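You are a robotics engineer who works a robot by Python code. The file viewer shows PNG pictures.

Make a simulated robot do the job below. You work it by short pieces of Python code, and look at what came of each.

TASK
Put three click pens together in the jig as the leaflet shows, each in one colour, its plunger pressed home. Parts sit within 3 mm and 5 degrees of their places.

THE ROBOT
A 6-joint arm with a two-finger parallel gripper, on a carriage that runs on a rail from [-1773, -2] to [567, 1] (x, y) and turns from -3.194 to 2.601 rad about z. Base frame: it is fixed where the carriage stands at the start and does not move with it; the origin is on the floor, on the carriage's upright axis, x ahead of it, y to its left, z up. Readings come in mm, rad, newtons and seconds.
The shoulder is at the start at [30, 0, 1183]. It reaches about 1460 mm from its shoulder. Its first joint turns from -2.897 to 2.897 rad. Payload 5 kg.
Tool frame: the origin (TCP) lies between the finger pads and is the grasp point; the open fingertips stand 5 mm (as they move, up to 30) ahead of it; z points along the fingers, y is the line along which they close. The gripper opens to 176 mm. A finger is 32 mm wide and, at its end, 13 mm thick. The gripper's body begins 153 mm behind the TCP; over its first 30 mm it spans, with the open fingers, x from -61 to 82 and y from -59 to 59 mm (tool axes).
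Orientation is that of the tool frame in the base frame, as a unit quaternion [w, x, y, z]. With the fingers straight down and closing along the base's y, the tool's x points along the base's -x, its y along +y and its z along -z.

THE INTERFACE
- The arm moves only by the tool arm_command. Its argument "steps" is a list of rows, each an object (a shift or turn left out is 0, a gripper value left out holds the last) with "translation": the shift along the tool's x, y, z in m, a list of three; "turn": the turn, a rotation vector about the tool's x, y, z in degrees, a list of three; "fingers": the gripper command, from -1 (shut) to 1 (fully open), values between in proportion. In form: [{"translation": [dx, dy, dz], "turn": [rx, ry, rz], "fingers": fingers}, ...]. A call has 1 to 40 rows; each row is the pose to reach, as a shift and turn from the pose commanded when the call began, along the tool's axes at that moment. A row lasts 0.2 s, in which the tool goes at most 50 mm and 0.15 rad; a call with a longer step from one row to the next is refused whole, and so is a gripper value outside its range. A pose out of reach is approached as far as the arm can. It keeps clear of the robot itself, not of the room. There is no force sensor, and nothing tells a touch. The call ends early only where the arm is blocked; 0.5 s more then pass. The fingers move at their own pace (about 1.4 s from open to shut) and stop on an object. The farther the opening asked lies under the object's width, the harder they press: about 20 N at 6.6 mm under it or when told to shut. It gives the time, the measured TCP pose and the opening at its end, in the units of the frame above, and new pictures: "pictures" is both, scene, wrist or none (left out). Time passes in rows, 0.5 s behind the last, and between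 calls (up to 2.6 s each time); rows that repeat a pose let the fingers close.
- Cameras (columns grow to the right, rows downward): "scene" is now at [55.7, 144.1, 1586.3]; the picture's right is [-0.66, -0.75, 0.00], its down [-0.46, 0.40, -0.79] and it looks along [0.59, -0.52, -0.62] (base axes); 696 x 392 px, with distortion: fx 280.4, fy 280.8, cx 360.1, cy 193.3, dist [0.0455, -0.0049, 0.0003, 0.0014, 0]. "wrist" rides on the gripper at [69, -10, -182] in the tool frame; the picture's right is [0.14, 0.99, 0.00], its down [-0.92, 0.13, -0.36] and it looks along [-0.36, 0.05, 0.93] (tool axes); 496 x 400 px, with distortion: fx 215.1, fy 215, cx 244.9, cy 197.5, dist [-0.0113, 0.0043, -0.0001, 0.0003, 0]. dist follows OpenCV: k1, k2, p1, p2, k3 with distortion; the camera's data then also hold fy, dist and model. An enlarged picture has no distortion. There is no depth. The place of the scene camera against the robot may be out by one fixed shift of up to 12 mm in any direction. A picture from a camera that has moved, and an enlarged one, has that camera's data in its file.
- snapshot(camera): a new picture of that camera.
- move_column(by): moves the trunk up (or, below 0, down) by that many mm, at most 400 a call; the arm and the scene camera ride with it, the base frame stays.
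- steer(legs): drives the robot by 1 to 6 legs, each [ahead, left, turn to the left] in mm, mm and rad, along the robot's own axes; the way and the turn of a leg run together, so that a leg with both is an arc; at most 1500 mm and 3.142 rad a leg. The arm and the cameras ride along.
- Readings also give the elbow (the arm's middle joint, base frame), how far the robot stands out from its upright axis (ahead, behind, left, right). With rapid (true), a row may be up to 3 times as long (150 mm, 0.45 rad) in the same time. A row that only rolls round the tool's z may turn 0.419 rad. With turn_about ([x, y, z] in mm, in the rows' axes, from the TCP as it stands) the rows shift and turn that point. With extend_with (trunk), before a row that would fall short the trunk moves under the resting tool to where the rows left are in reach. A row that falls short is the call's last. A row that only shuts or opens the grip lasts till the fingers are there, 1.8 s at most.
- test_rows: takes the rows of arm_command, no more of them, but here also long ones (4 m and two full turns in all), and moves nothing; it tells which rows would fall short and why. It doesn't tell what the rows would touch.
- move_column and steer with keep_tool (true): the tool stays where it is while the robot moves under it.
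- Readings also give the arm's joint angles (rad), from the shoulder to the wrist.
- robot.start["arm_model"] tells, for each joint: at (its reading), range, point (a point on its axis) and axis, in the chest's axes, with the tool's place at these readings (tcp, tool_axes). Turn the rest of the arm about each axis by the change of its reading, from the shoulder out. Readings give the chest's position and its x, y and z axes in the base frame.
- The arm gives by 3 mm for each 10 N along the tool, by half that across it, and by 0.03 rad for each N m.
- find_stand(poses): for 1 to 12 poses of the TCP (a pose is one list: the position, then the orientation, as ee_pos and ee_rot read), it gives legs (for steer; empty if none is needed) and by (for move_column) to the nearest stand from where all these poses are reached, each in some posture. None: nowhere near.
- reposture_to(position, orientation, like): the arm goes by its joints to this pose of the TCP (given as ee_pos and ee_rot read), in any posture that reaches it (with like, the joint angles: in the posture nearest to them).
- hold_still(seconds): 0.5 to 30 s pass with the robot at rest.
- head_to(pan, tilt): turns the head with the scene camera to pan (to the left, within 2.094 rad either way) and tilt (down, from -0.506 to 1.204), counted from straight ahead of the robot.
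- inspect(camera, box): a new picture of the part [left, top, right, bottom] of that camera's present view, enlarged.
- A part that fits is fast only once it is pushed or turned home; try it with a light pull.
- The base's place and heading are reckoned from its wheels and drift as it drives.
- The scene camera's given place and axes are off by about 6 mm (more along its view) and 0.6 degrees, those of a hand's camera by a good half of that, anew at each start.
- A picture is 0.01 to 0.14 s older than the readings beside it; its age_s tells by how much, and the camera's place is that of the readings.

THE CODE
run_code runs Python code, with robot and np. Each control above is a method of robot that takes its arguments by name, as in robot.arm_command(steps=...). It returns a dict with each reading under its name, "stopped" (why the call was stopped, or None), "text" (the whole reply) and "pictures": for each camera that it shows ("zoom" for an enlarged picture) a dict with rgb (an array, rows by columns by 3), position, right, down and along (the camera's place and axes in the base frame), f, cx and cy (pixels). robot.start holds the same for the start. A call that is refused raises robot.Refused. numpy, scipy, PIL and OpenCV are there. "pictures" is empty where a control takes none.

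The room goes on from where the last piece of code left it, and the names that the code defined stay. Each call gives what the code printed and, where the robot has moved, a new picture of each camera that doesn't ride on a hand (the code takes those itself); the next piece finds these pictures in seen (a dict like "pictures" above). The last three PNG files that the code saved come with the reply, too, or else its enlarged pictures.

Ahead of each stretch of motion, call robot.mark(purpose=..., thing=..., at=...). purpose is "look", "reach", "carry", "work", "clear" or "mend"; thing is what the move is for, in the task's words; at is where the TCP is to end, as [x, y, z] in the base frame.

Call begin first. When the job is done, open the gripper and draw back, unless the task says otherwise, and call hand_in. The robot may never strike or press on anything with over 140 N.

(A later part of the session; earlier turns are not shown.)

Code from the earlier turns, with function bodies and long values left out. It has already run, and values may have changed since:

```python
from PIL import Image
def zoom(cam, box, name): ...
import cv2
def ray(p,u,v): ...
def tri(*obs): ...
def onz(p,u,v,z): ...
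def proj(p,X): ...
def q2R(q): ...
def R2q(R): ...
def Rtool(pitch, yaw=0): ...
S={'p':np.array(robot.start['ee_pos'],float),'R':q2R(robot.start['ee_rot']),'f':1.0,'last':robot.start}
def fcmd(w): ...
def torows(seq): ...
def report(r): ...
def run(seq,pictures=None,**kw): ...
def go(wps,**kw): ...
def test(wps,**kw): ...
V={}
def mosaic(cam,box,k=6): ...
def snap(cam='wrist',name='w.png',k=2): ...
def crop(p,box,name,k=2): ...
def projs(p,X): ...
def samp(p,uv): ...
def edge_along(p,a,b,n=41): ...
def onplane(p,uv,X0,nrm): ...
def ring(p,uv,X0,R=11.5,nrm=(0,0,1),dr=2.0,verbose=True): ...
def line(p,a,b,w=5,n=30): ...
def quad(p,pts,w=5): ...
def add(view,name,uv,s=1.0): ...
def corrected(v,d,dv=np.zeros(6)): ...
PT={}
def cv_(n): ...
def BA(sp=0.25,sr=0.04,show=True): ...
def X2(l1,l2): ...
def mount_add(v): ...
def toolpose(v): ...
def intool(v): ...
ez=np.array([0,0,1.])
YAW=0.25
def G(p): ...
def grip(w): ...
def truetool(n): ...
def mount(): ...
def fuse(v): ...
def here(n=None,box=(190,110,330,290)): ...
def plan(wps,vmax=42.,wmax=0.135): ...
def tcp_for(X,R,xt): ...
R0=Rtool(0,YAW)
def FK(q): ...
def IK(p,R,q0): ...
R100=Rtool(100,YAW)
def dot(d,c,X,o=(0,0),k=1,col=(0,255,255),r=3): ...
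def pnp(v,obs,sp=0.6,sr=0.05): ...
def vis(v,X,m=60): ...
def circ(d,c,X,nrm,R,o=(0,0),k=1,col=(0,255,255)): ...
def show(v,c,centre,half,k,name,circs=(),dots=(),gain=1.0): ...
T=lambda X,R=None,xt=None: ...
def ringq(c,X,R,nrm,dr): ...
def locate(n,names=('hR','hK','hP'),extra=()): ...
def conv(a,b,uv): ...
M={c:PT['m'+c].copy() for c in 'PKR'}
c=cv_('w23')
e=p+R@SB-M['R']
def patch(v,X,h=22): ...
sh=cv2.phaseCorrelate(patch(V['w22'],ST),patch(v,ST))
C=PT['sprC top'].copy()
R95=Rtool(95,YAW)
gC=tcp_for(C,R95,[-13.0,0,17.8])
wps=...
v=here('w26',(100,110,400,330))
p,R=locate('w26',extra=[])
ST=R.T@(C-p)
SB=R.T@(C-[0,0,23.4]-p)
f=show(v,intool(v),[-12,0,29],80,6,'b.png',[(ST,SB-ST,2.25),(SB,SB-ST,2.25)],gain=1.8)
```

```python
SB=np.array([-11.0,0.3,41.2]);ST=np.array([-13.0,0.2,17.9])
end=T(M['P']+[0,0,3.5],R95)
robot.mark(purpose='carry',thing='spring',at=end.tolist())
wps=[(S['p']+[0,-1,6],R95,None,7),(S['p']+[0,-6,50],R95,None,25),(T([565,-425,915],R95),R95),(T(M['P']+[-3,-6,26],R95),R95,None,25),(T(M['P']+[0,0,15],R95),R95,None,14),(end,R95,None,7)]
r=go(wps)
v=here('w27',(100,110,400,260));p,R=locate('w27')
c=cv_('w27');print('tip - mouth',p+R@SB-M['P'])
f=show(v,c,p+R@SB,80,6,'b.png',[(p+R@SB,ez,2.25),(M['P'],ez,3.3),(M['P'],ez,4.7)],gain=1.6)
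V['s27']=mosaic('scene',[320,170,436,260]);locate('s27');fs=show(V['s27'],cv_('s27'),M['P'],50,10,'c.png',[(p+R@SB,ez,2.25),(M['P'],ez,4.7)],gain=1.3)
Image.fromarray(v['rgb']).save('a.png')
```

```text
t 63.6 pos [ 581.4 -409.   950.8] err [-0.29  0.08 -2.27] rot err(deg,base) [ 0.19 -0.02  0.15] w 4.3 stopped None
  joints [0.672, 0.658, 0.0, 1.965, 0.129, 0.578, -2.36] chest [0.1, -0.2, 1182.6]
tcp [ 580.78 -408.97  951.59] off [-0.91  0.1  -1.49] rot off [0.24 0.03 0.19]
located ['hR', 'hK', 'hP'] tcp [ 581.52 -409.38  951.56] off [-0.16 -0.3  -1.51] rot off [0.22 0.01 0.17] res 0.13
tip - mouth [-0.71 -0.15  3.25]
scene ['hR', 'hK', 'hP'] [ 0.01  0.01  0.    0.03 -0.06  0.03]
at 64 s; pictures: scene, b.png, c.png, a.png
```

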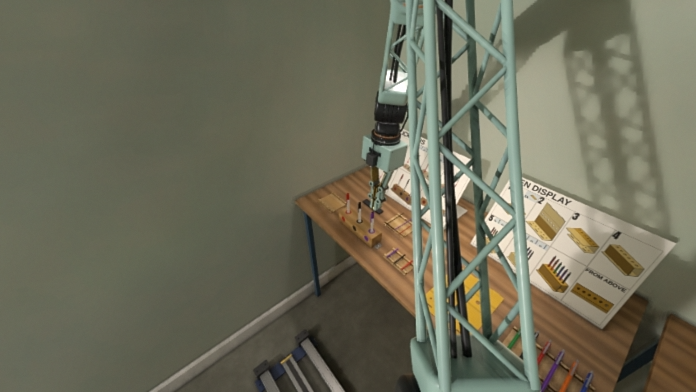

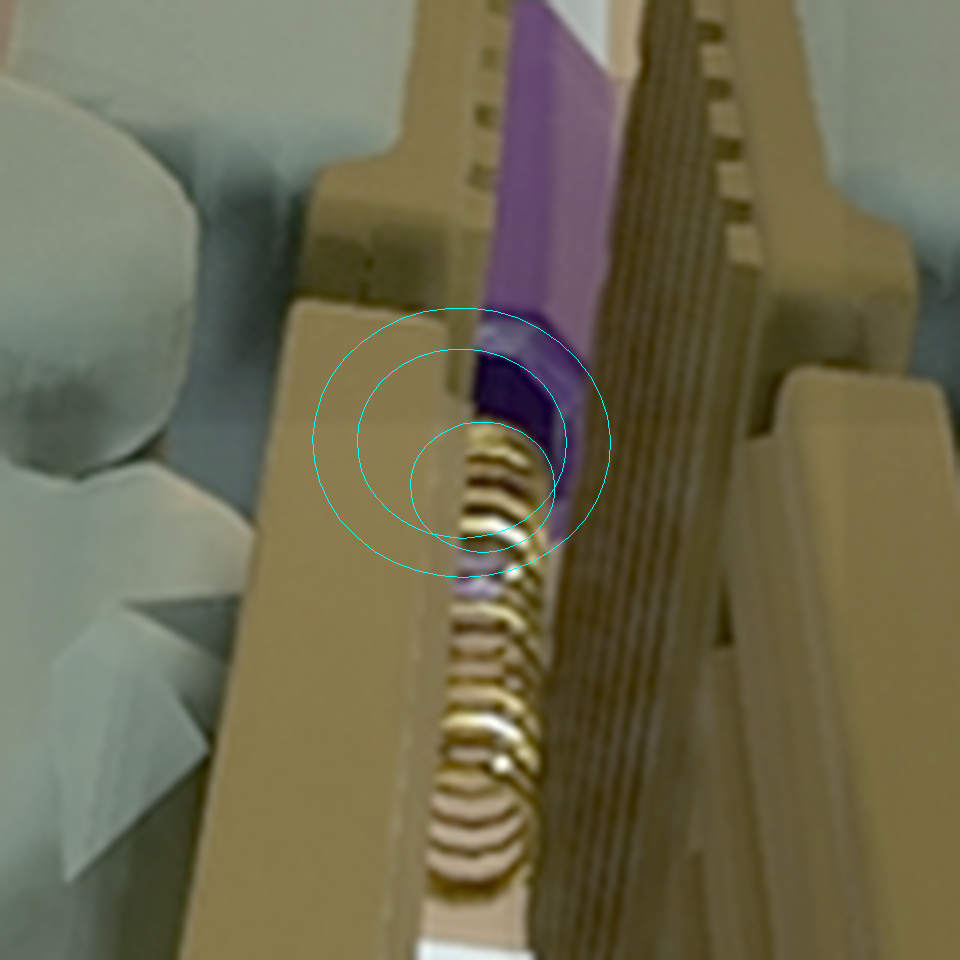

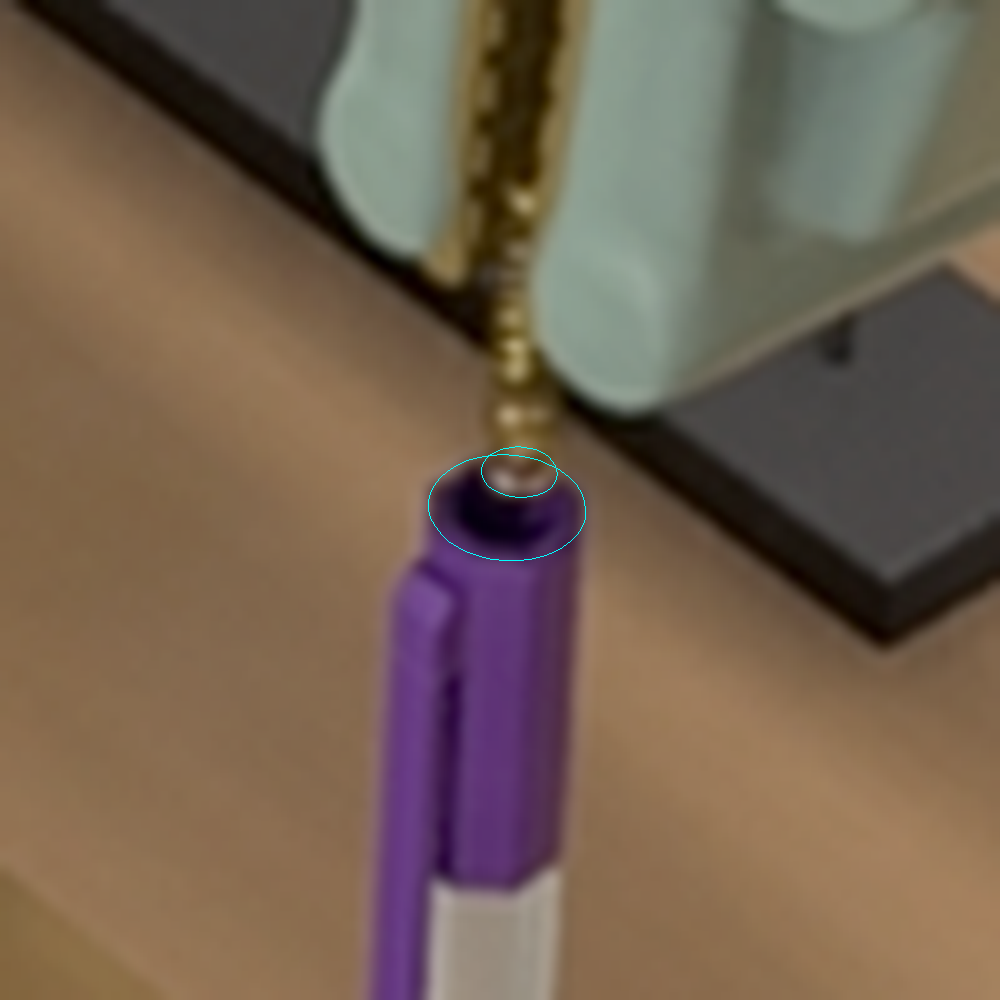

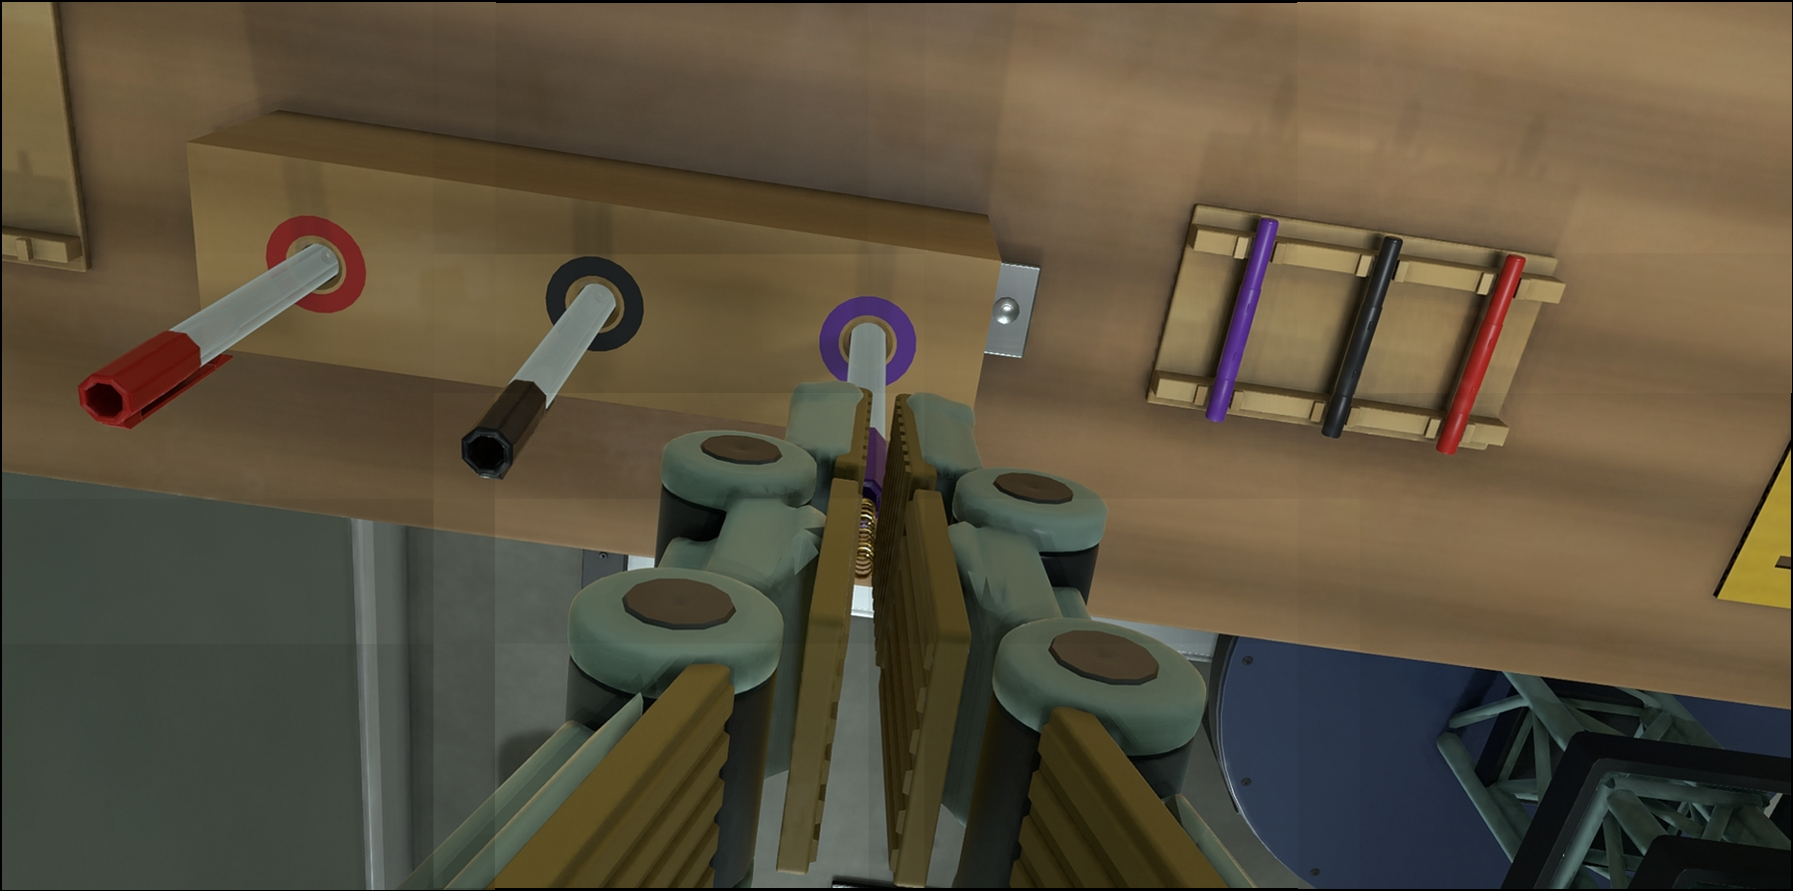

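```python
p0=S['p']+[0.8,0.15,0]
r=run([(p0-[0,0,1.5],R95,-1.),(p0-[0,0,4],R95,-1.),(p0-[0,0,8],R95,-1.),(p0-[0,0,12],R95,-1.)])
v=here('w28',(100,110,400,260));p,R=locate('w28');c=cv_('w28');e=p+R@SB-M['P'];print('tip - mouth',e)
f=show(v,c,M['P'],80,6,'a.png',[(p+R@ST,ez,2.25),(M['P'],ez,4.7)],gain=1.5)
print(cv2.phaseCorrelate(patch(V['w27'],ST,12),patch(v,ST,12)))
V['s28']=mosaic('scene',[320,170,436,260]);locate('s28');fs=show(V['s28'],cv_('s28'),M['P'],50,10,'c.png',gain=1.3)
```

```text
t 64.8 pos [ 583.2 -409.8  940.9] err [ 0.71 -0.87 -0.17] rot err(deg,base) [ 0.19 -0.02  0.15] w 4.3 stopped None
  joints [0.672, 0.674, 0.0, 1.969, 0.133, 0.56, -2.363] chest [0.1, -0.1, 1182.6]
tcp [ 583.   -409.14  941.01] off [ 0.51 -0.21 -0.06] rot off [ 0.14 -0.08  0.14]
located ['hR', 'hK', 'hP'] tcp [ 582.31 -408.89  940.43] off [-0.18  0.04 -0.65] rot off [ 0.15 -0.05  0.14] res 0.22
tip - mouth [ 0.12  0.29 -7.91]
((-0.02799450341264631, 0.012509939875045006), 0.981630341667268)
scene ['hR', 'hK', 'hP'] [ 0.01  0.01  0.    0.02 -0.04  0.04]
at 65 s; pictures: scene, a.png, c.png
```

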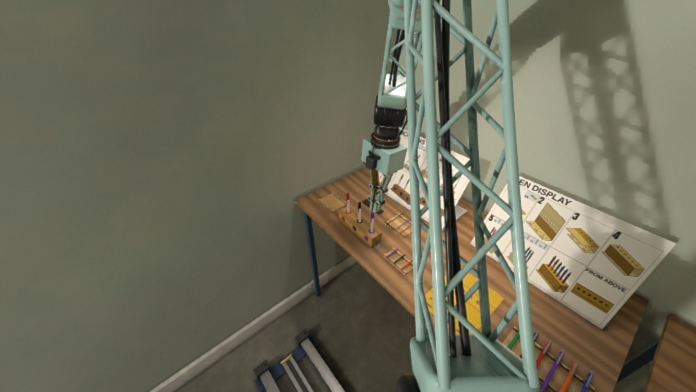

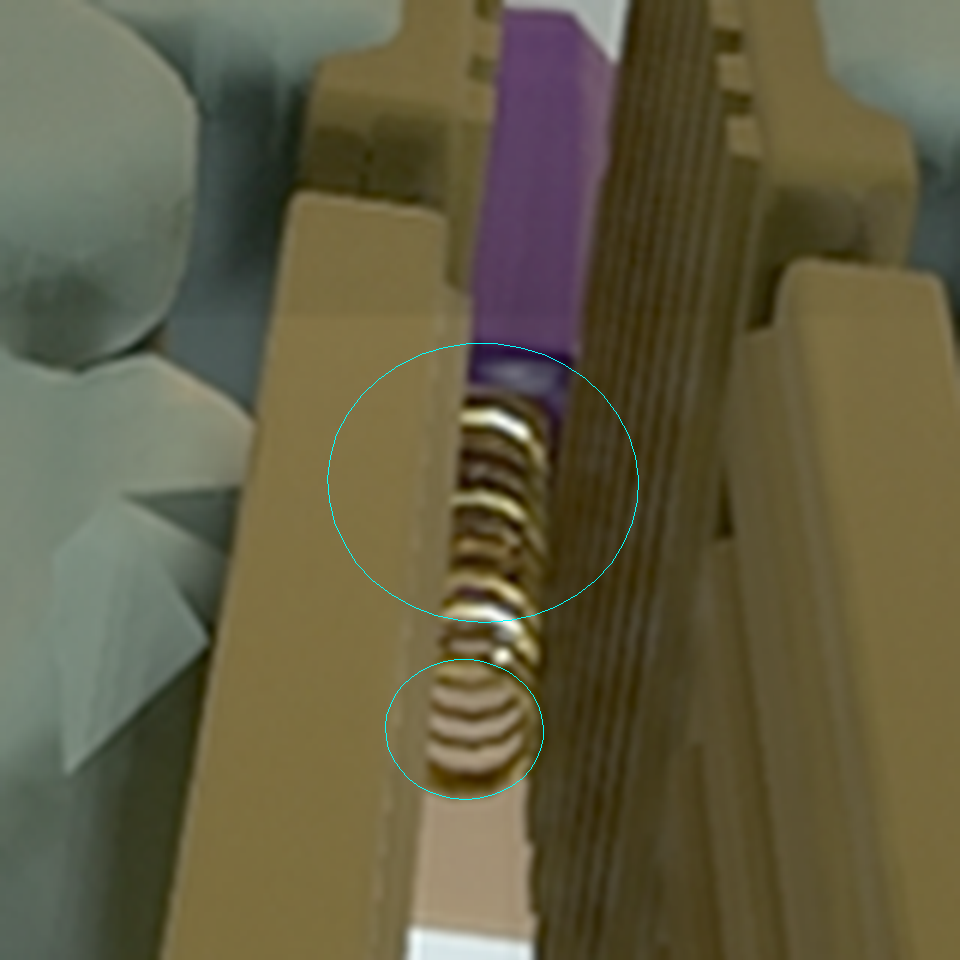

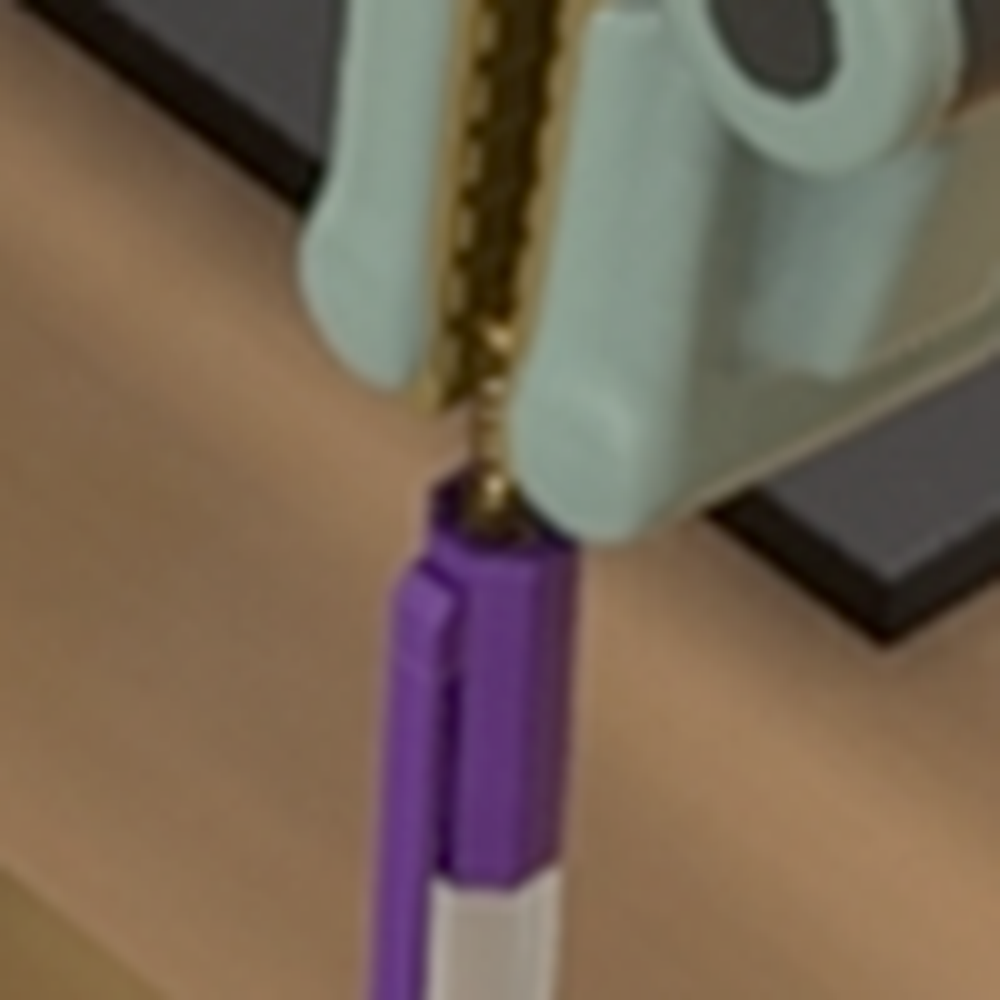

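```python
robot.mark(purpose='clear',thing='spring',at=S['p'].tolist())
r=grip(14)
v=here('w29',(100,0,400,260));p,R=locate('w29');c=cv_('w29')
f=show(v,c,M['P']-[0,0,40],160,3,'b.png',gain=1.2)
Image.fromarray(v['rgb'][:900,500:1500]).save('a.png')
print(c['position'])
```

```text
t 65.7 pos [ 583.1 -409.8  940.8] err [ 0.61 -0.87 -0.27] rot err(deg,base) [ 0.27 -0.1   0.15] w 14.0 stopped None
  joints [0.672, 0.674, 0.0, 1.969, 0.133, 0.559, -2.363] chest [0.1, -0.2, 1182.6]
tcp [ 582.91 -409.12  940.94] off [ 0.42 -0.19 -0.13] rot off [ 0.16 -0.14  0.14]
located ['hR', 'hK', 'hP'] tcp [ 582.09 -408.9   940.06] off [-0.4   0.03 -1.01] rot off [ 0.15 -0.1   0.14] res 0.31
[ 591.84 -496.68 1115.93]
at 66 s; pictures: scene, b.png, a.png
```

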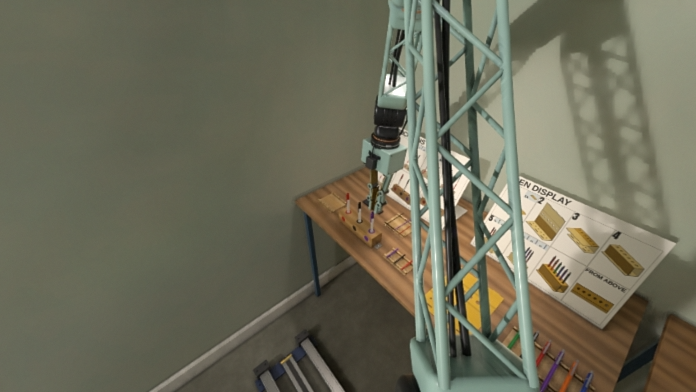

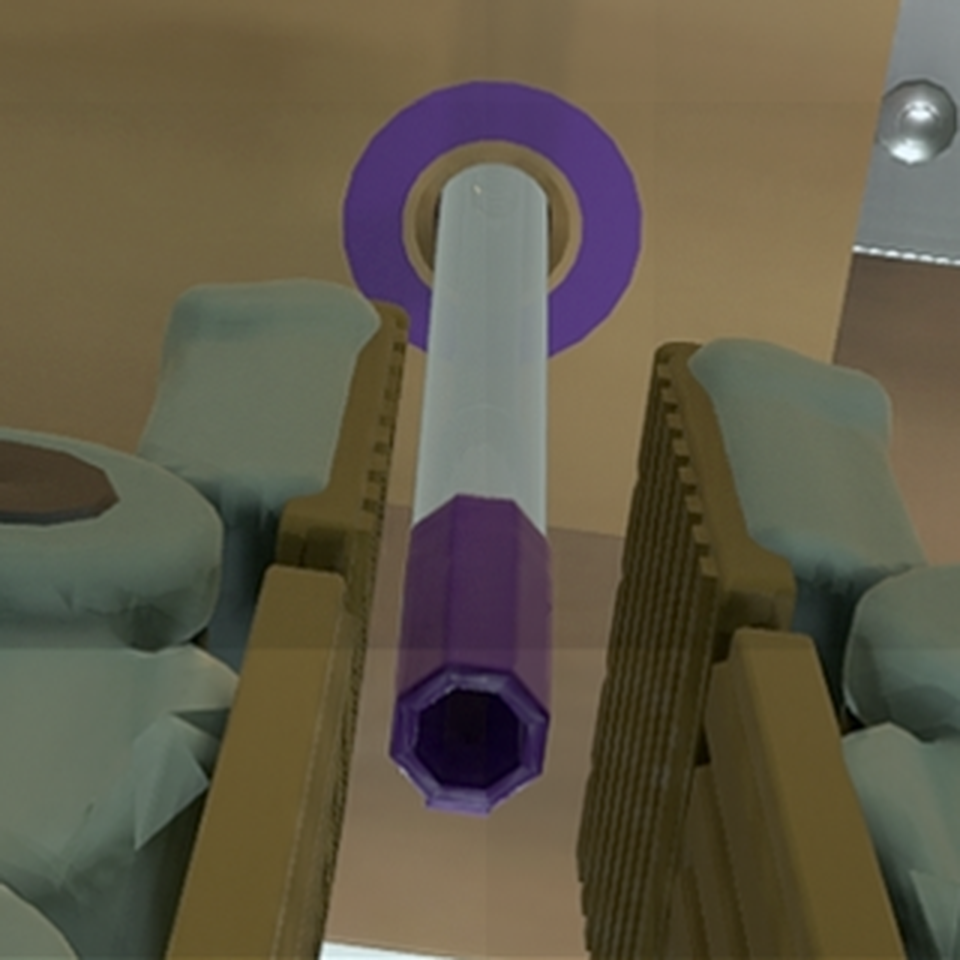

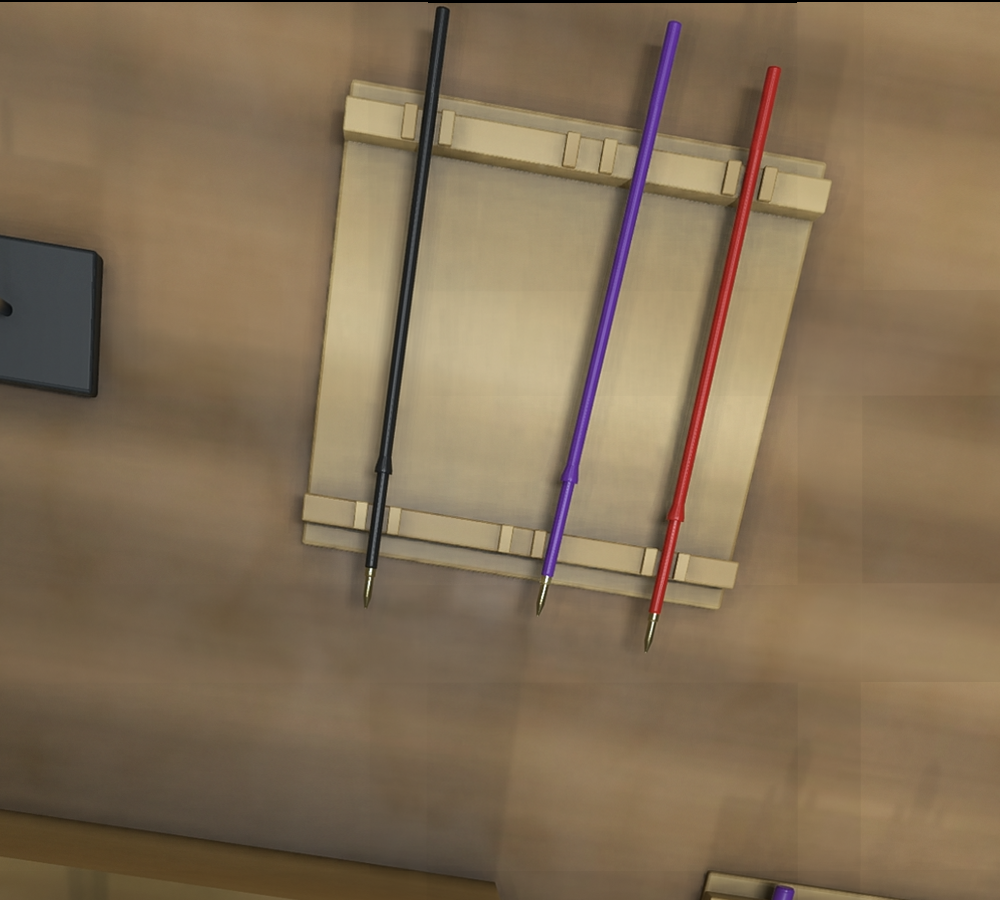

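```python
o=np.array([500,0])
for n,u in (('refK end',(443,9)),('refP end',(675,23)),('refR end',(774,68)),('refK tip',(366,608)),('refP tip',(539,615)),('refR tip',(647,652))): add('w29',n,o+u,1.2)
add('w29','mP',f(470,737),0.8);add('w27','mR',(105,399),1);add('w27','mK',(487,451),1)
for n,a,b in (('rr0',(353,80),(183,410)),('rr1',(826,162),(751,496)),('rr2',(831,181),(769,545)),('rr3',(825,211),(752,570)),('rr4',(736,588),(550,863))):
    add('w29',n,o+a,1.5);add('w19',n,conv('w19b','w19',b),1.5)
BA(sp=0.55,sr=0.04,show=['m','ref','rr','rk'])
M={c:PT['m'+c].copy() for c in 'PKR'}
```

```text
cost 127.3 n 627
wrist [ 0.2  -0.2   0.01  0.77 -2.56 -1.57] sd [0.04 0.02 0.03 0.51 0.25 0.26]
scene [-0.38  0.49 -0.79  5.7  -1.24  4.27] sd [0.14 0.11 0.1  2.35 2.8  1.77]
s0 dv [ 0.01 -0.    0.    0.01 -0.05 -0.05] rms 1.39 []
s1 dv [-0.01 -0.01 -0.   -0.07  0.11 -0.03] rms 0.9 []
s12 dv [ 0.    0.    0.    0.04 -0.03  0.05] rms 0.4 []
s2 dv [ 0.01  0.   -0.    0.04 -0.08  0.  ] rms 0.59 []
s27 dv [ 0.01  0.    0.    0.03 -0.05  0.02] rms 0.05 []
s28 dv [ 0.    0.    0.    0.02 -0.03  0.02] rms 0.08 []
s4 dv [-0.01 -0.   -0.   -0.01  0.14 -0.04] rms 1.02 []
s6 dv [-0.   -0.   -0.   -0.04 -0.02  0.04] rms 1.27 []
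w0 dv [-0.02 -0.01 -0.   -0.55  0.26  0.42] rms 1.17 []
w1 dv [ 0.   -0.02 -0.04 -0.1  -0.02  0.15] rms 0.76 []
w10 dv [-0.   -0.    0.02  0.01  0.05 -0.67] rms 0.52 []
w11 dv [ 0.01  0.01  0.04 -0.85 -0.88 -0.35] rms 1.06 []
w12 dv [-0.01 -0.01 -0.06  0.35 -0.22 -0.45] rms 0.98 []
w13 dv [-0.02  0.01  0.   -0.23  0.65 -0.62] rms 0.57 []
w14 dv [ 0.01  0.    0.    0.11 -0.54 -0.38] rms 0.05 []
w15 dv [-0.    0.   -0.   -0.08  0.31 -0.4 ] rms 0.09 []
w16 dv [ 0.   -0.01 -0.01 -0.06 -0.03  0.33] rms 0.64 []
w17 dv [ 0.01 -0.01 -0.01 -0.35 -0.5   0.01] rms 0.07 []
w18 dv [ 0.02 -0.01 -0.01 -0.45 -0.71  0.15] rms 0.1 []
w19 dv [ 0.03  0.01 -0.02  0.14 -0.34 -0.37] rms 0.85 []
w2 dv [-0.   -0.01  0.02  0.56 -0.    0.09] rms 0.94 []
w20 dv [ 0.01  0.   -0.01  0.12 -0.16  0.06] rms 0.12 []
w21 dv [-0.02  0.01  0.01  0.46  0.57  0.2 ] rms 0.07 []
w22 dv [ 0.01 -0.01  0.   -0.46 -0.36 -0.14] rms 0.08 []
w23 dv [-0.01 -0.02 -0.01 -0.82  0.31 -0.03] rms 0.09 []
w24 dv [-0.   -0.02 -0.01 -0.83  0.06  0.05] rms 0.06 []
w25 dv [-0.   -0.01  0.05  0.54  0.19  0.38] rms 1.25 []
w26 dv [ 0.    0.01 -0.    0.4  -0.07  0.2 ] rms 0.04 []
w27 dv [ 0.03 -0.02  0.   -0.64 -0.28 -0.57] rms 0.56 []
w28 dv [-0.    0.02  0.01  0.55  0.    0.56] rms 0.11 []
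w29 dv [-0.    0.03  0.02  0.67 -0.12  0.74] rms 0.53 []
w3 dv [-0.   -0.03 -0.01 -0.49  0.23  1.22] rms 0.45 []
w4 dv [-0.02  0.01  0.02  0.18  0.62 -0.47] rms 0.54 []
w5 dv [-0.    0.   -0.01  0.28  0.2   0.04] rms 0.45 []
w6 dv [ 0.   -0.   -0.    0.29  0.15 -0.06] rms 0.46 []
w7 dv [-0.03  0.04 -0.01 -0.24  0.67 -0.51] rms 0.9 []
w8 dv [ 0.02  0.02  0.03  0.51 -0.04  0.65] rms 0.6 []
w9 dv [-0.01 -0.   -0.01  0.81 -0.16  0.  ] rms 0.73 []
refK tip [ 597.16 -484.36  773.49] [0.54 0.26 0.26]
refK end [ 597.39 -598.17  773.49] [0.56 0.32 0.26]
refP tip [ 555.2  -488.72  773.49] [0.55 0.27 0.26]
refP end [ 549.65 -602.48  773.49] [0.57 0.32 0.26]
refR end [ 527.38 -598.27  773.49] [0.58 0.33 0.26]
rk0 [ 915.11 -459.15  761.7 ] [0.59 0.49 2.4 ]
rk1 [ 809.68 -459.73  762.77] [0.53 0.27 0.53]
rk2 [ 809.43 -454.69  771.96] [0.53 0.27 0.52]
rk3 [ 809.4  -449.51  772.87] [0.62 0.36 1.17]
refR tip [ 527.16 -484.39  773.5 ] [0.56 0.27 0.26]
mR [ 722.57 -394.02  908.25] [0.51 0.26 0.21]
mK [ 652.28 -394.08  908.24] [0.51 0.21 0.21]
mP [ 581.97 -394.58  908.26] [0.53 0.21 0.2 ]
rr0 [ 615.44 -587.32  760.58] [0.6  0.35 0.58]
rr1 [ 509.67 -587.31  763.14] [0.67 0.35 0.55]
rr2 [ 509.57 -582.1   771.83] [0.67 0.35 0.54]
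rr3 [ 509.41 -576.76  771.79] [0.67 0.35 0.53]
rr4 [ 508.59 -501.61  771.25] [0.68 0.38 0.56]
at 66 s; pictures: none, as the robot has not moved
```

```python
def refill_pose(c,y=-555.5,z=795.3):
    a,b=PT['ref%s tip'%c],PT['ref%s end'%c];d=a-b
    yaw=np.degrees(np.arctan2(-d[0],d[1]));x=b[0]+d[0]*(y-b[1])/d[1]
    return np.array([x,y,z]),Rtool(90,yaw)
OFF=np.array([0.3,-0.1,-1.1])
g,Rg=refill_pose('P');print(g)
robot.mark(purpose='reach',thing='purple refill',at=g.tolist())
wps=[(S['p']+[-4,-30,12],R95,None,25),([560,-510,905],Rg,fcmd(11)),(G(g+[0,0,55]),Rg),(G(g+[0,0,18]),Rg,None,18),(G(g),Rg,None,8)]
r=go(wps)
v=here('w30',(130,110,400,330));p,R=locate('w30')
Image.fromarray(v['rgb']).save('a.png')
print([R.T@(PT['refP '+k]-p) for k in ('tip','end')])
```

```text
[ 551.94 -555.5   795.3 ]
t 68.5 pos [ 552.  -555.9  794.7] err [ 0.36 -0.5  -1.7 ] rot err(deg,base) [ 0.  -0.   0.2] w 11.6 stopped None
  joints [0.817, 0.911, 0.0, 1.84, -0.003, 0.389, -2.339] chest [0.0, -0.2, 1182.6]
tcp [ 552.11 -555.51  794.91] off [ 0.46 -0.11 -1.49] rot off [-0.04 -0.05  0.23]
located [] tcp [ 552.11 -555.51  794.91] off [ 0.46 -0.11 -1.49] rot off [-0.04 -0.05  0.23] res 0.0
[array([-66.88,  -0.08,  21.38]), array([47.02,  0.37, 21.45])]
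at 68 s; pictures: scene, a.png
```

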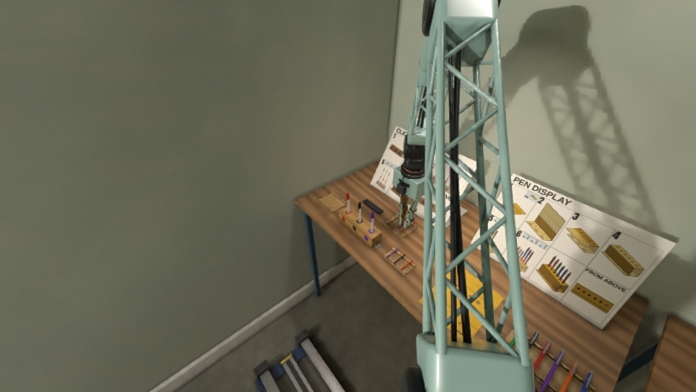

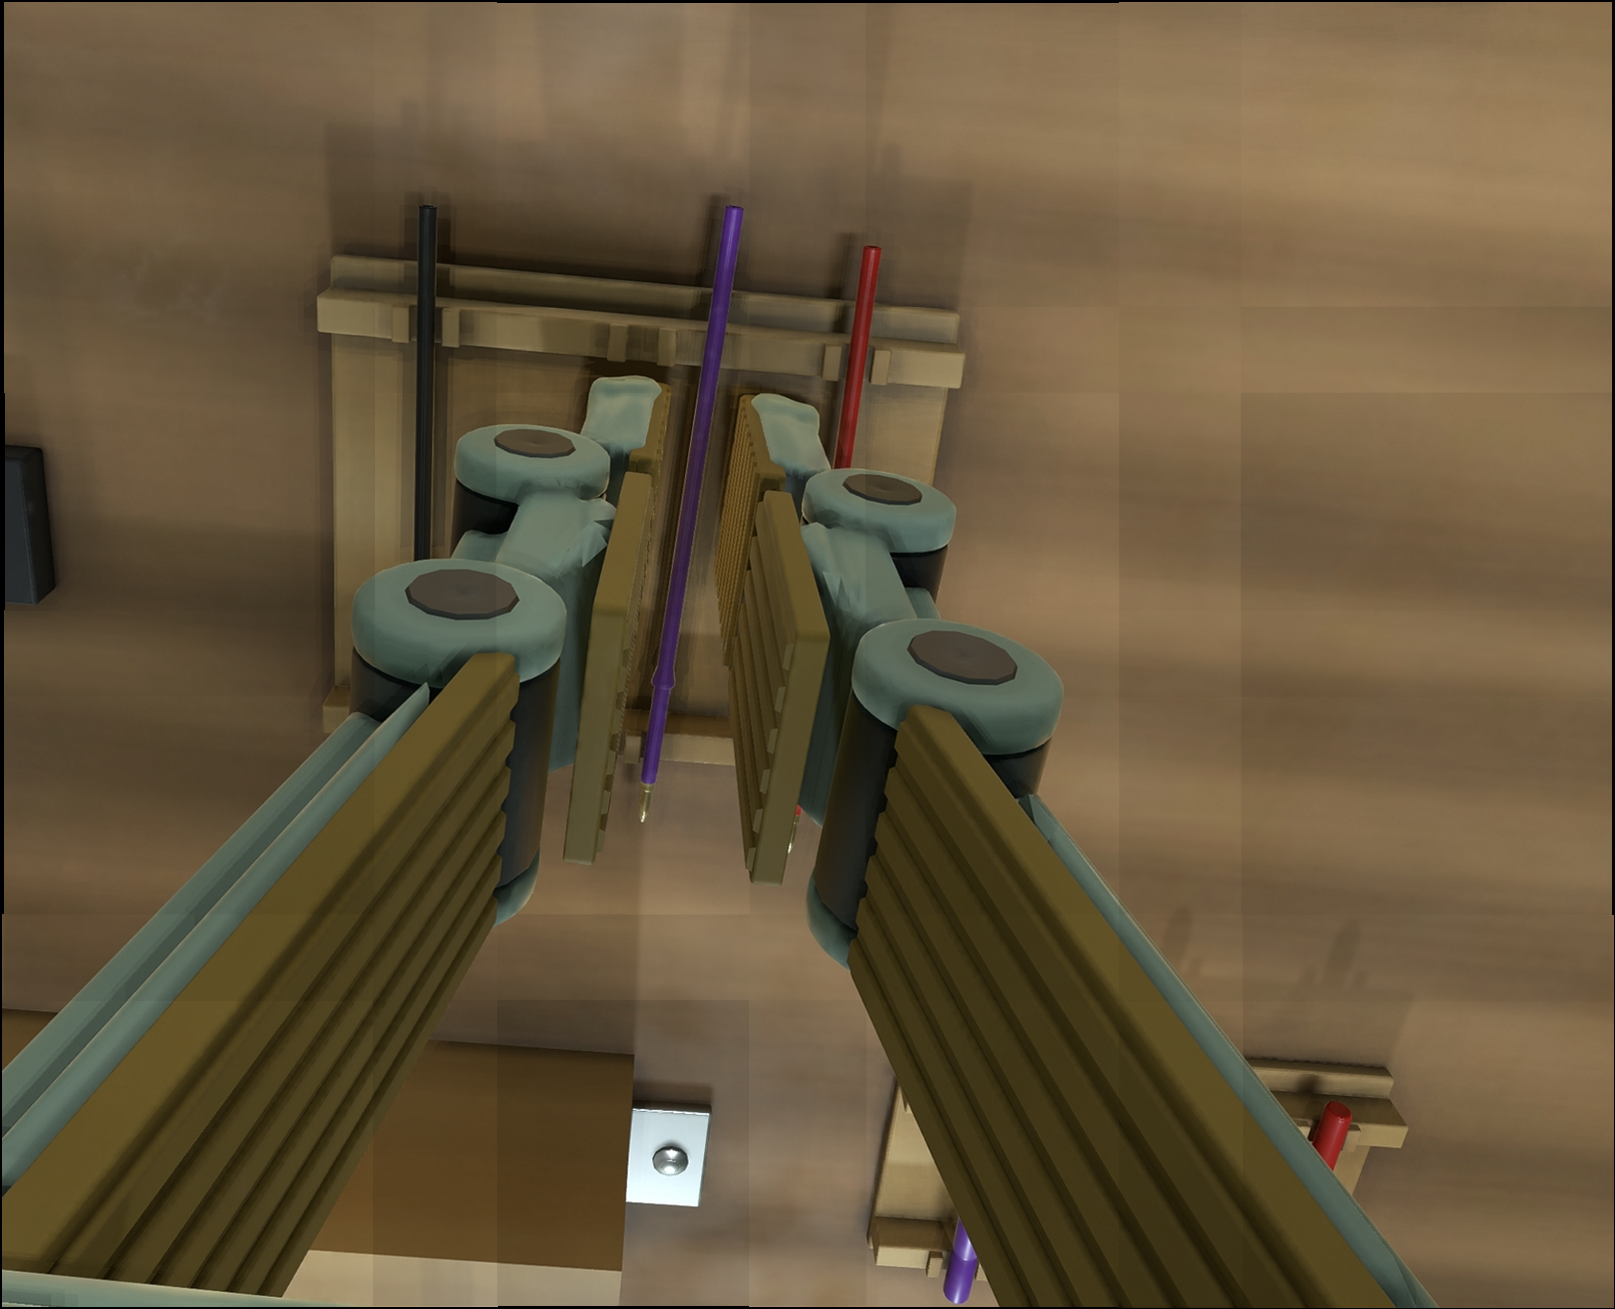

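```python
p,R=locate('w30',extra=[('refP end',(734,208),1),('refK end',(428,207),1),('refR end',(872,249),1),('refP tip',(642,824),1),('rr1',(959,315),1.5),('rr2',(965,354),1.5),('rr3',(961,387),1.5),('jBR',(622,1271),1.5)])
RT,RE=[R.T@(PT['refP '+k]-p) for k in ('tip','end')];print(RT,RE)
r=grip(0)
v=here('w31',(170,110,330,290));t=intool(v)
f=show(v,t,[-10,0,21],380,1,'a.png',dots=[RT*[1,0,1],RE*[1,0,1]])
def carry_refill(c):
    x=M[c][0];end=G(tcp_for(M[c]+[0,0,6],R0,RT*[1,0,1]));p0=S['p'].copy()
    wps=[(p0+[0,0,55],S['R'],None,24),([p0[0]*0.55+x*0.45,-480,972],Rtool(50,YAW)),([x,-386,1000],Rtool(6,YAW)),(end+[0,0,10],R0,None,14),(end,R0,None,8)]
    seq=plan(wps);print('min tip clearance',min((p+R@RT)[2] for p,R,_ in seq if (p+R@RT)[1]>-425)-908.3)
    return end,seq
print(r['gripper_width'])
```

```text
located ['refP end', 'refK end', 'refR end', 'refP tip', 'rr1', 'rr2', 'rr3', 'jBR'] tcp [ 551.88 -555.48  794.59] off [ 0.24 -0.08 -1.81] rot off [-0.04 -0.04  0.19] res 2.7
[-66.85  -0.27  21.05] [47.04  0.11 21.14]
t 69.0 pos [ 552.8 -556.   793.9] err [ 1.16 -0.6  -2.5 ] rot err(deg,base) [ 0.  -0.   0.2] w 2.5 stopped None
  joints [0.817, 0.913, 0.0, 1.836, -0.003, 0.391, -2.339] chest [0.1, -0.2, 1182.6]
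tcp [ 552.53 -556.05  794.28] off [ 0.89 -0.65 -2.12] rot off [-0.08  0.05  0.21]
2.5
at 69 s; pictures: scene, a.png
```

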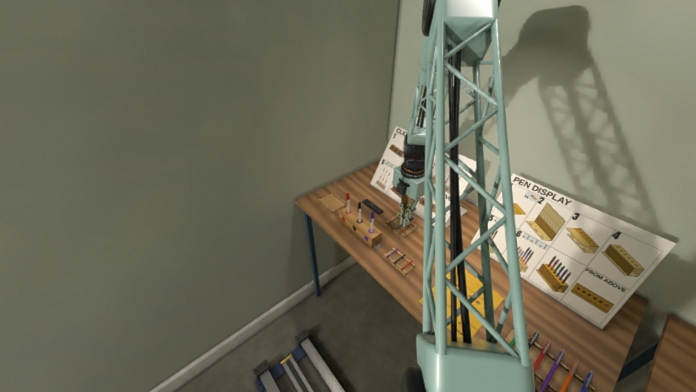

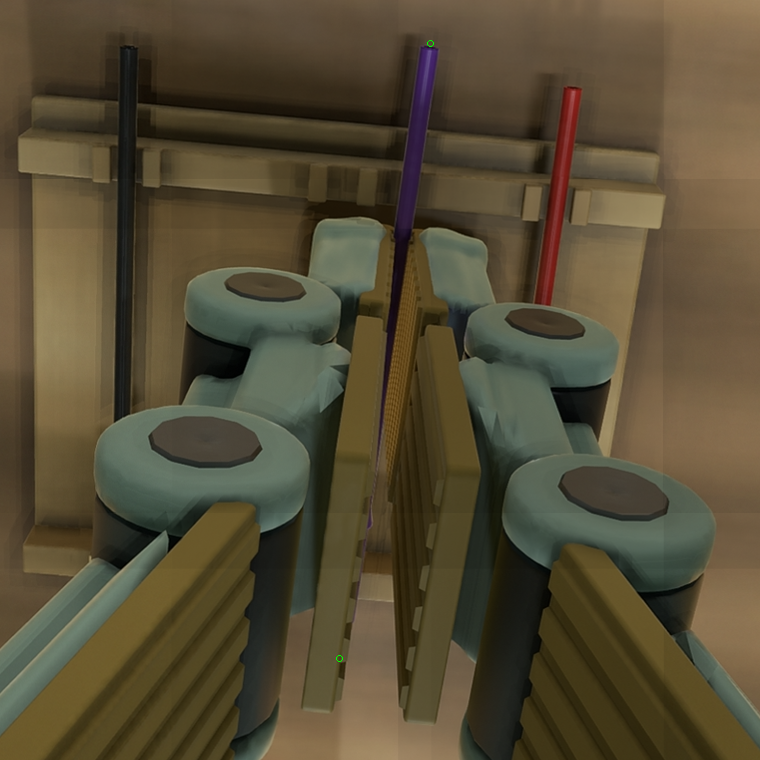

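```python
RT=np.array([-67.3,0,20.7]);RE=np.array([46.6,0,20.7])
OFF=np.array([0.3,0.0,-0.5])
end,seq=carry_refill('P')
print(robot.test_rows(steps=torows(seq))['text'])
robot.mark(purpose='carry',thing='purple refill',at=end.tolist())
r=run(seq)
def look_in(n,c,tip,rad=1.5,box=(70,110,420,345)):
    v=here('w'+n,box);p,R=locate('w'+n,names=('hR','hK','hP','dR','dK','dP'));cc=cv_('w'+n)
    print('tip - mouth',p+R@tip-M[c])
    Image.fromarray(v['rgb']).resize((v['rgb'].shape[1]*2//3,v['rgb'].shape[0]*2//3),Image.LANCZOS).save('a.png')
    f=show(v,cc,M[c]+[0,0,4],80,6,'b.png',[(p+R@tip,ez,rad),(M[c],ez,3.3),(M[c],ez,4.7)],gain=1.4)
    V['s'+n]=mosaic('scene',[310,160,426,260]);locate('s'+n)
    fs=show(V['s'+n],cv_('s'+n),M[c]+[0,0,8],50,10,'c.png',[(p+R@tip,ez,rad),(M[c],ez,4.7)],gain=1.3)
    return p,R,f,fs
p,R,f,fs=look_in('32','P',RT,0.5)
```

```text
min tip clearance 6.458712905487118
every row is in reach
t 73.3 pos [ 582.3 -374.4  981. ] err [ 0.72 -0.52 -1.06] rot err(deg,base) [-0.17 -0.29 -0.42] w 2.5 stopped None
  joints [0.073, 1.077, 0.0, 2.244, -1.646, 1.587, 0.182] chest [0.1, -0.2, 1182.6]
tcp [ 582.3  -373.98  981.44] off [ 0.71 -0.1  -0.62] rot off [-0.08 -0.22 -0.25]
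located ['hR', 'hP'] tcp [ 582.96 -373.48  981.02] off [ 1.38  0.4  -1.04] rot off [-0.06 -0.19 -0.19] res 0.46
tip - mouth [1.24 0.33 5.48]
scene ['hP'] [ 0.02  0.   -0.    0.03 -0.12  0.01]
at 73 s; pictures: scene, a.png, b.png, c.png
```

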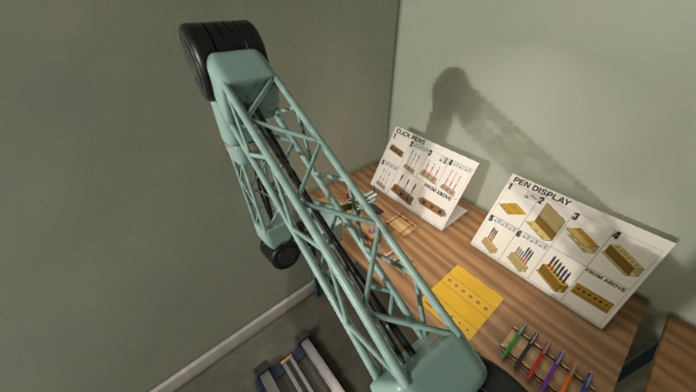

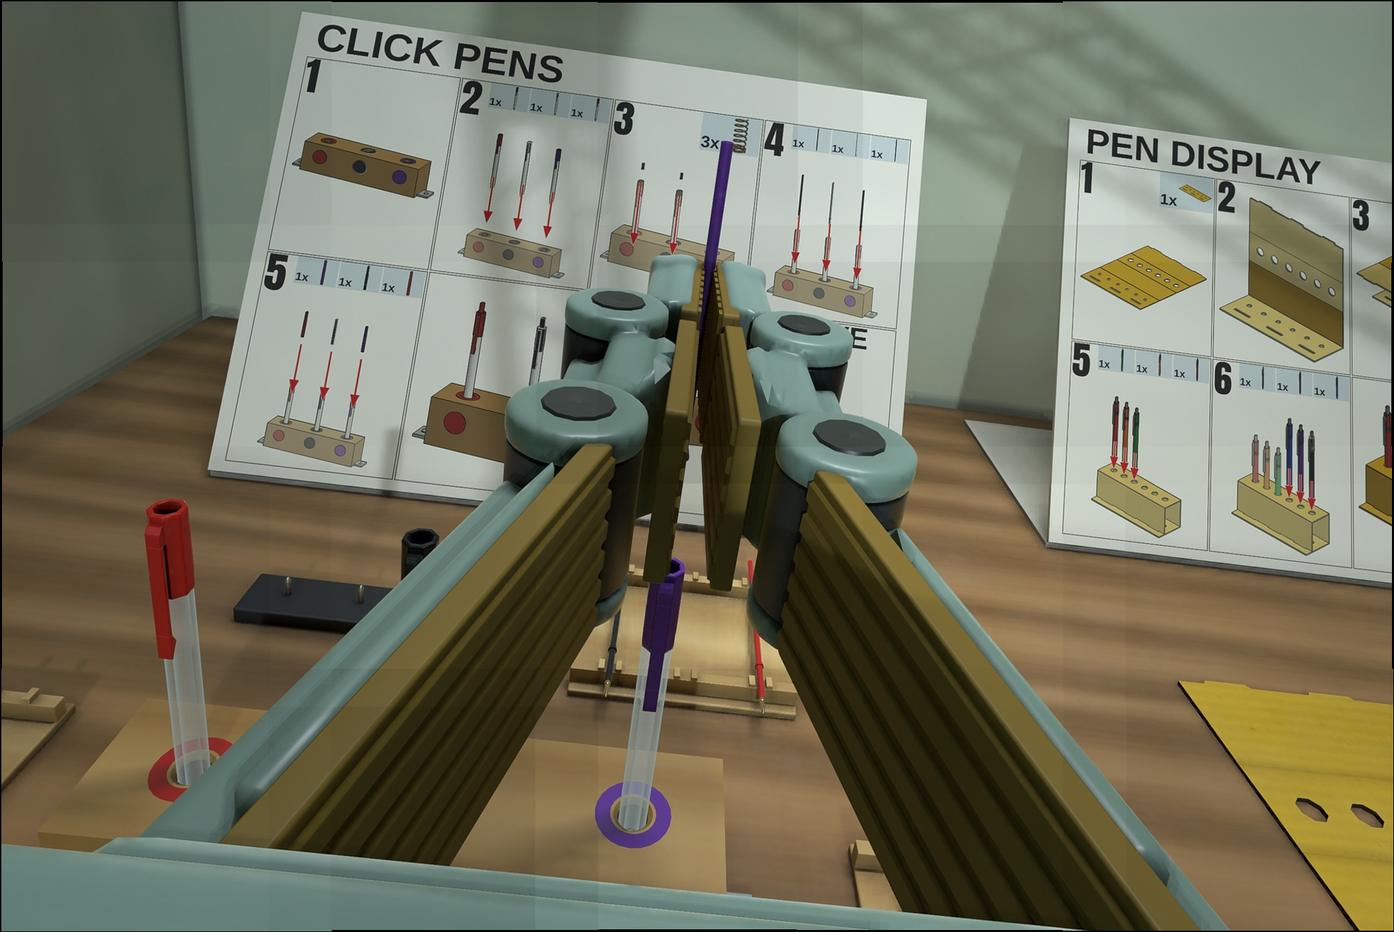

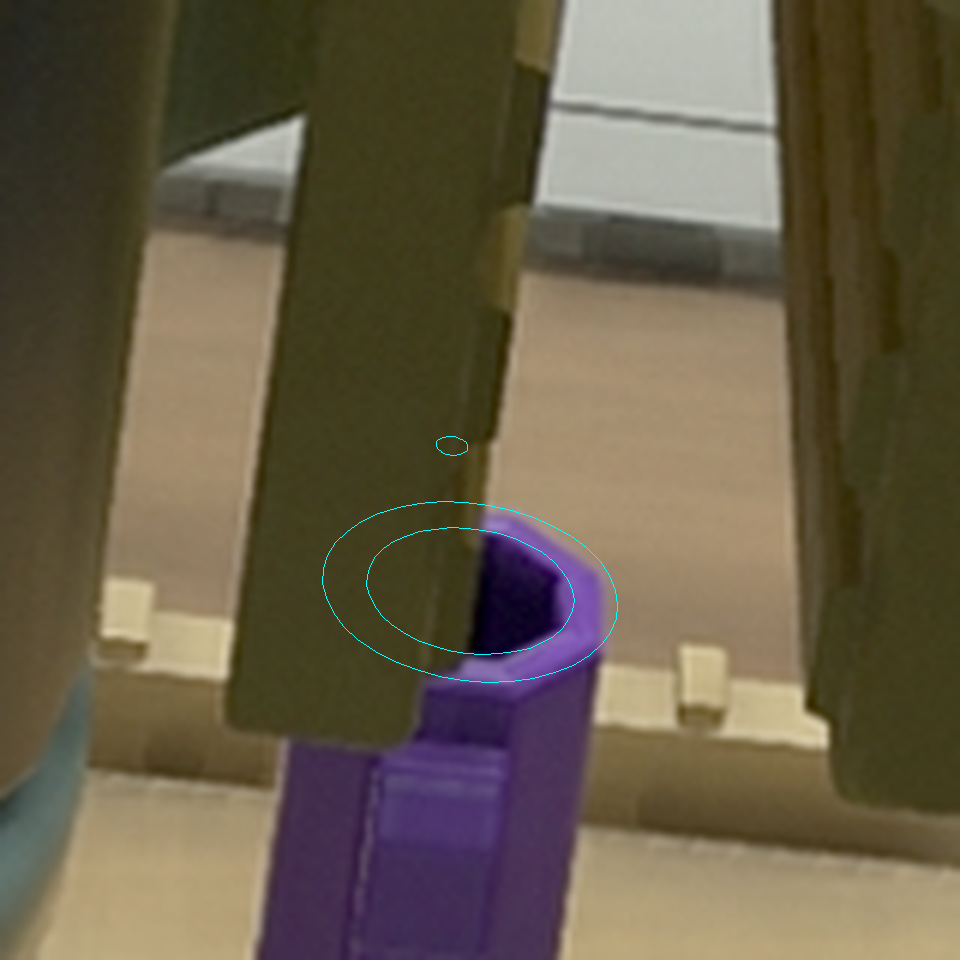

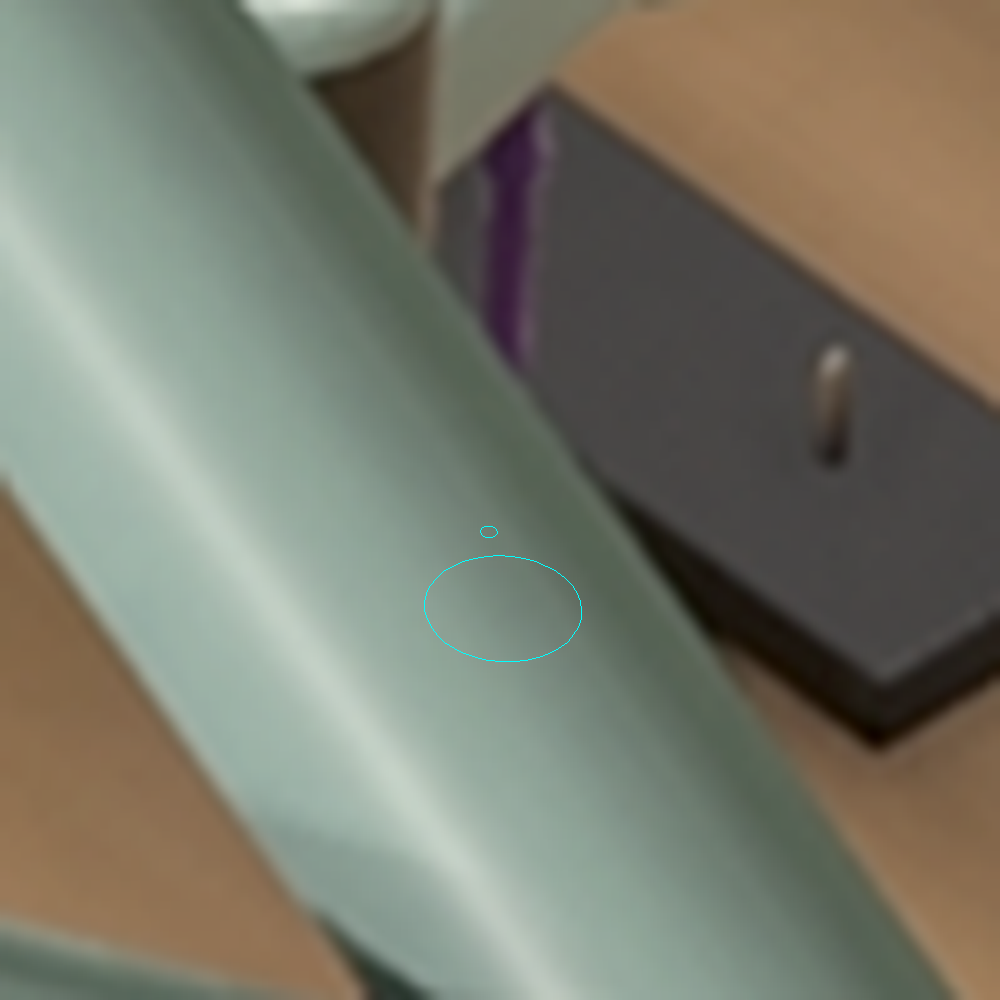

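```python
p0=S['p']+[-0.7,-0.2,0]
robot.mark(purpose='carry',thing='purple refill',at=(p0-[0,0,52]).tolist())
r=go([(p0-[0,0,10],R0,None,7),(p0-[0,0,46],R0,None,13),(p0-[0,0,52],R0,None,7)])
p,R,f,fs=look_in('33','P',RT,0.5)
```

```text
t 74.9 pos [ 581.3 -374.2  928.3] err [ 0.42 -0.12 -1.76] rot err(deg,base) [ 0.    0.   -0.02] w 2.5 stopped None
  joints [0.075, 1.168, 0.0, 2.204, -1.646, 1.588, 0.23] chest [0.1, -0.2, 1182.6]
tcp [ 581.2  -374.41  928.85] off [ 0.31 -0.33 -1.21] rot off [ 0.06 -0.11 -0.05]
located ['hR', 'hP', 'dR', 'dP'] tcp [ 581.46 -374.33  928.76] off [ 0.57 -0.25 -1.29] rot off [ 0.06 -0.16 -0.08] res 0.29
tip - mouth [ -0.27  -0.38 -46.82]
scene [] [0. 0. 0. 0. 0. 0.]
at 75 s; pictures: scene, a.png, b.png, c.png
```

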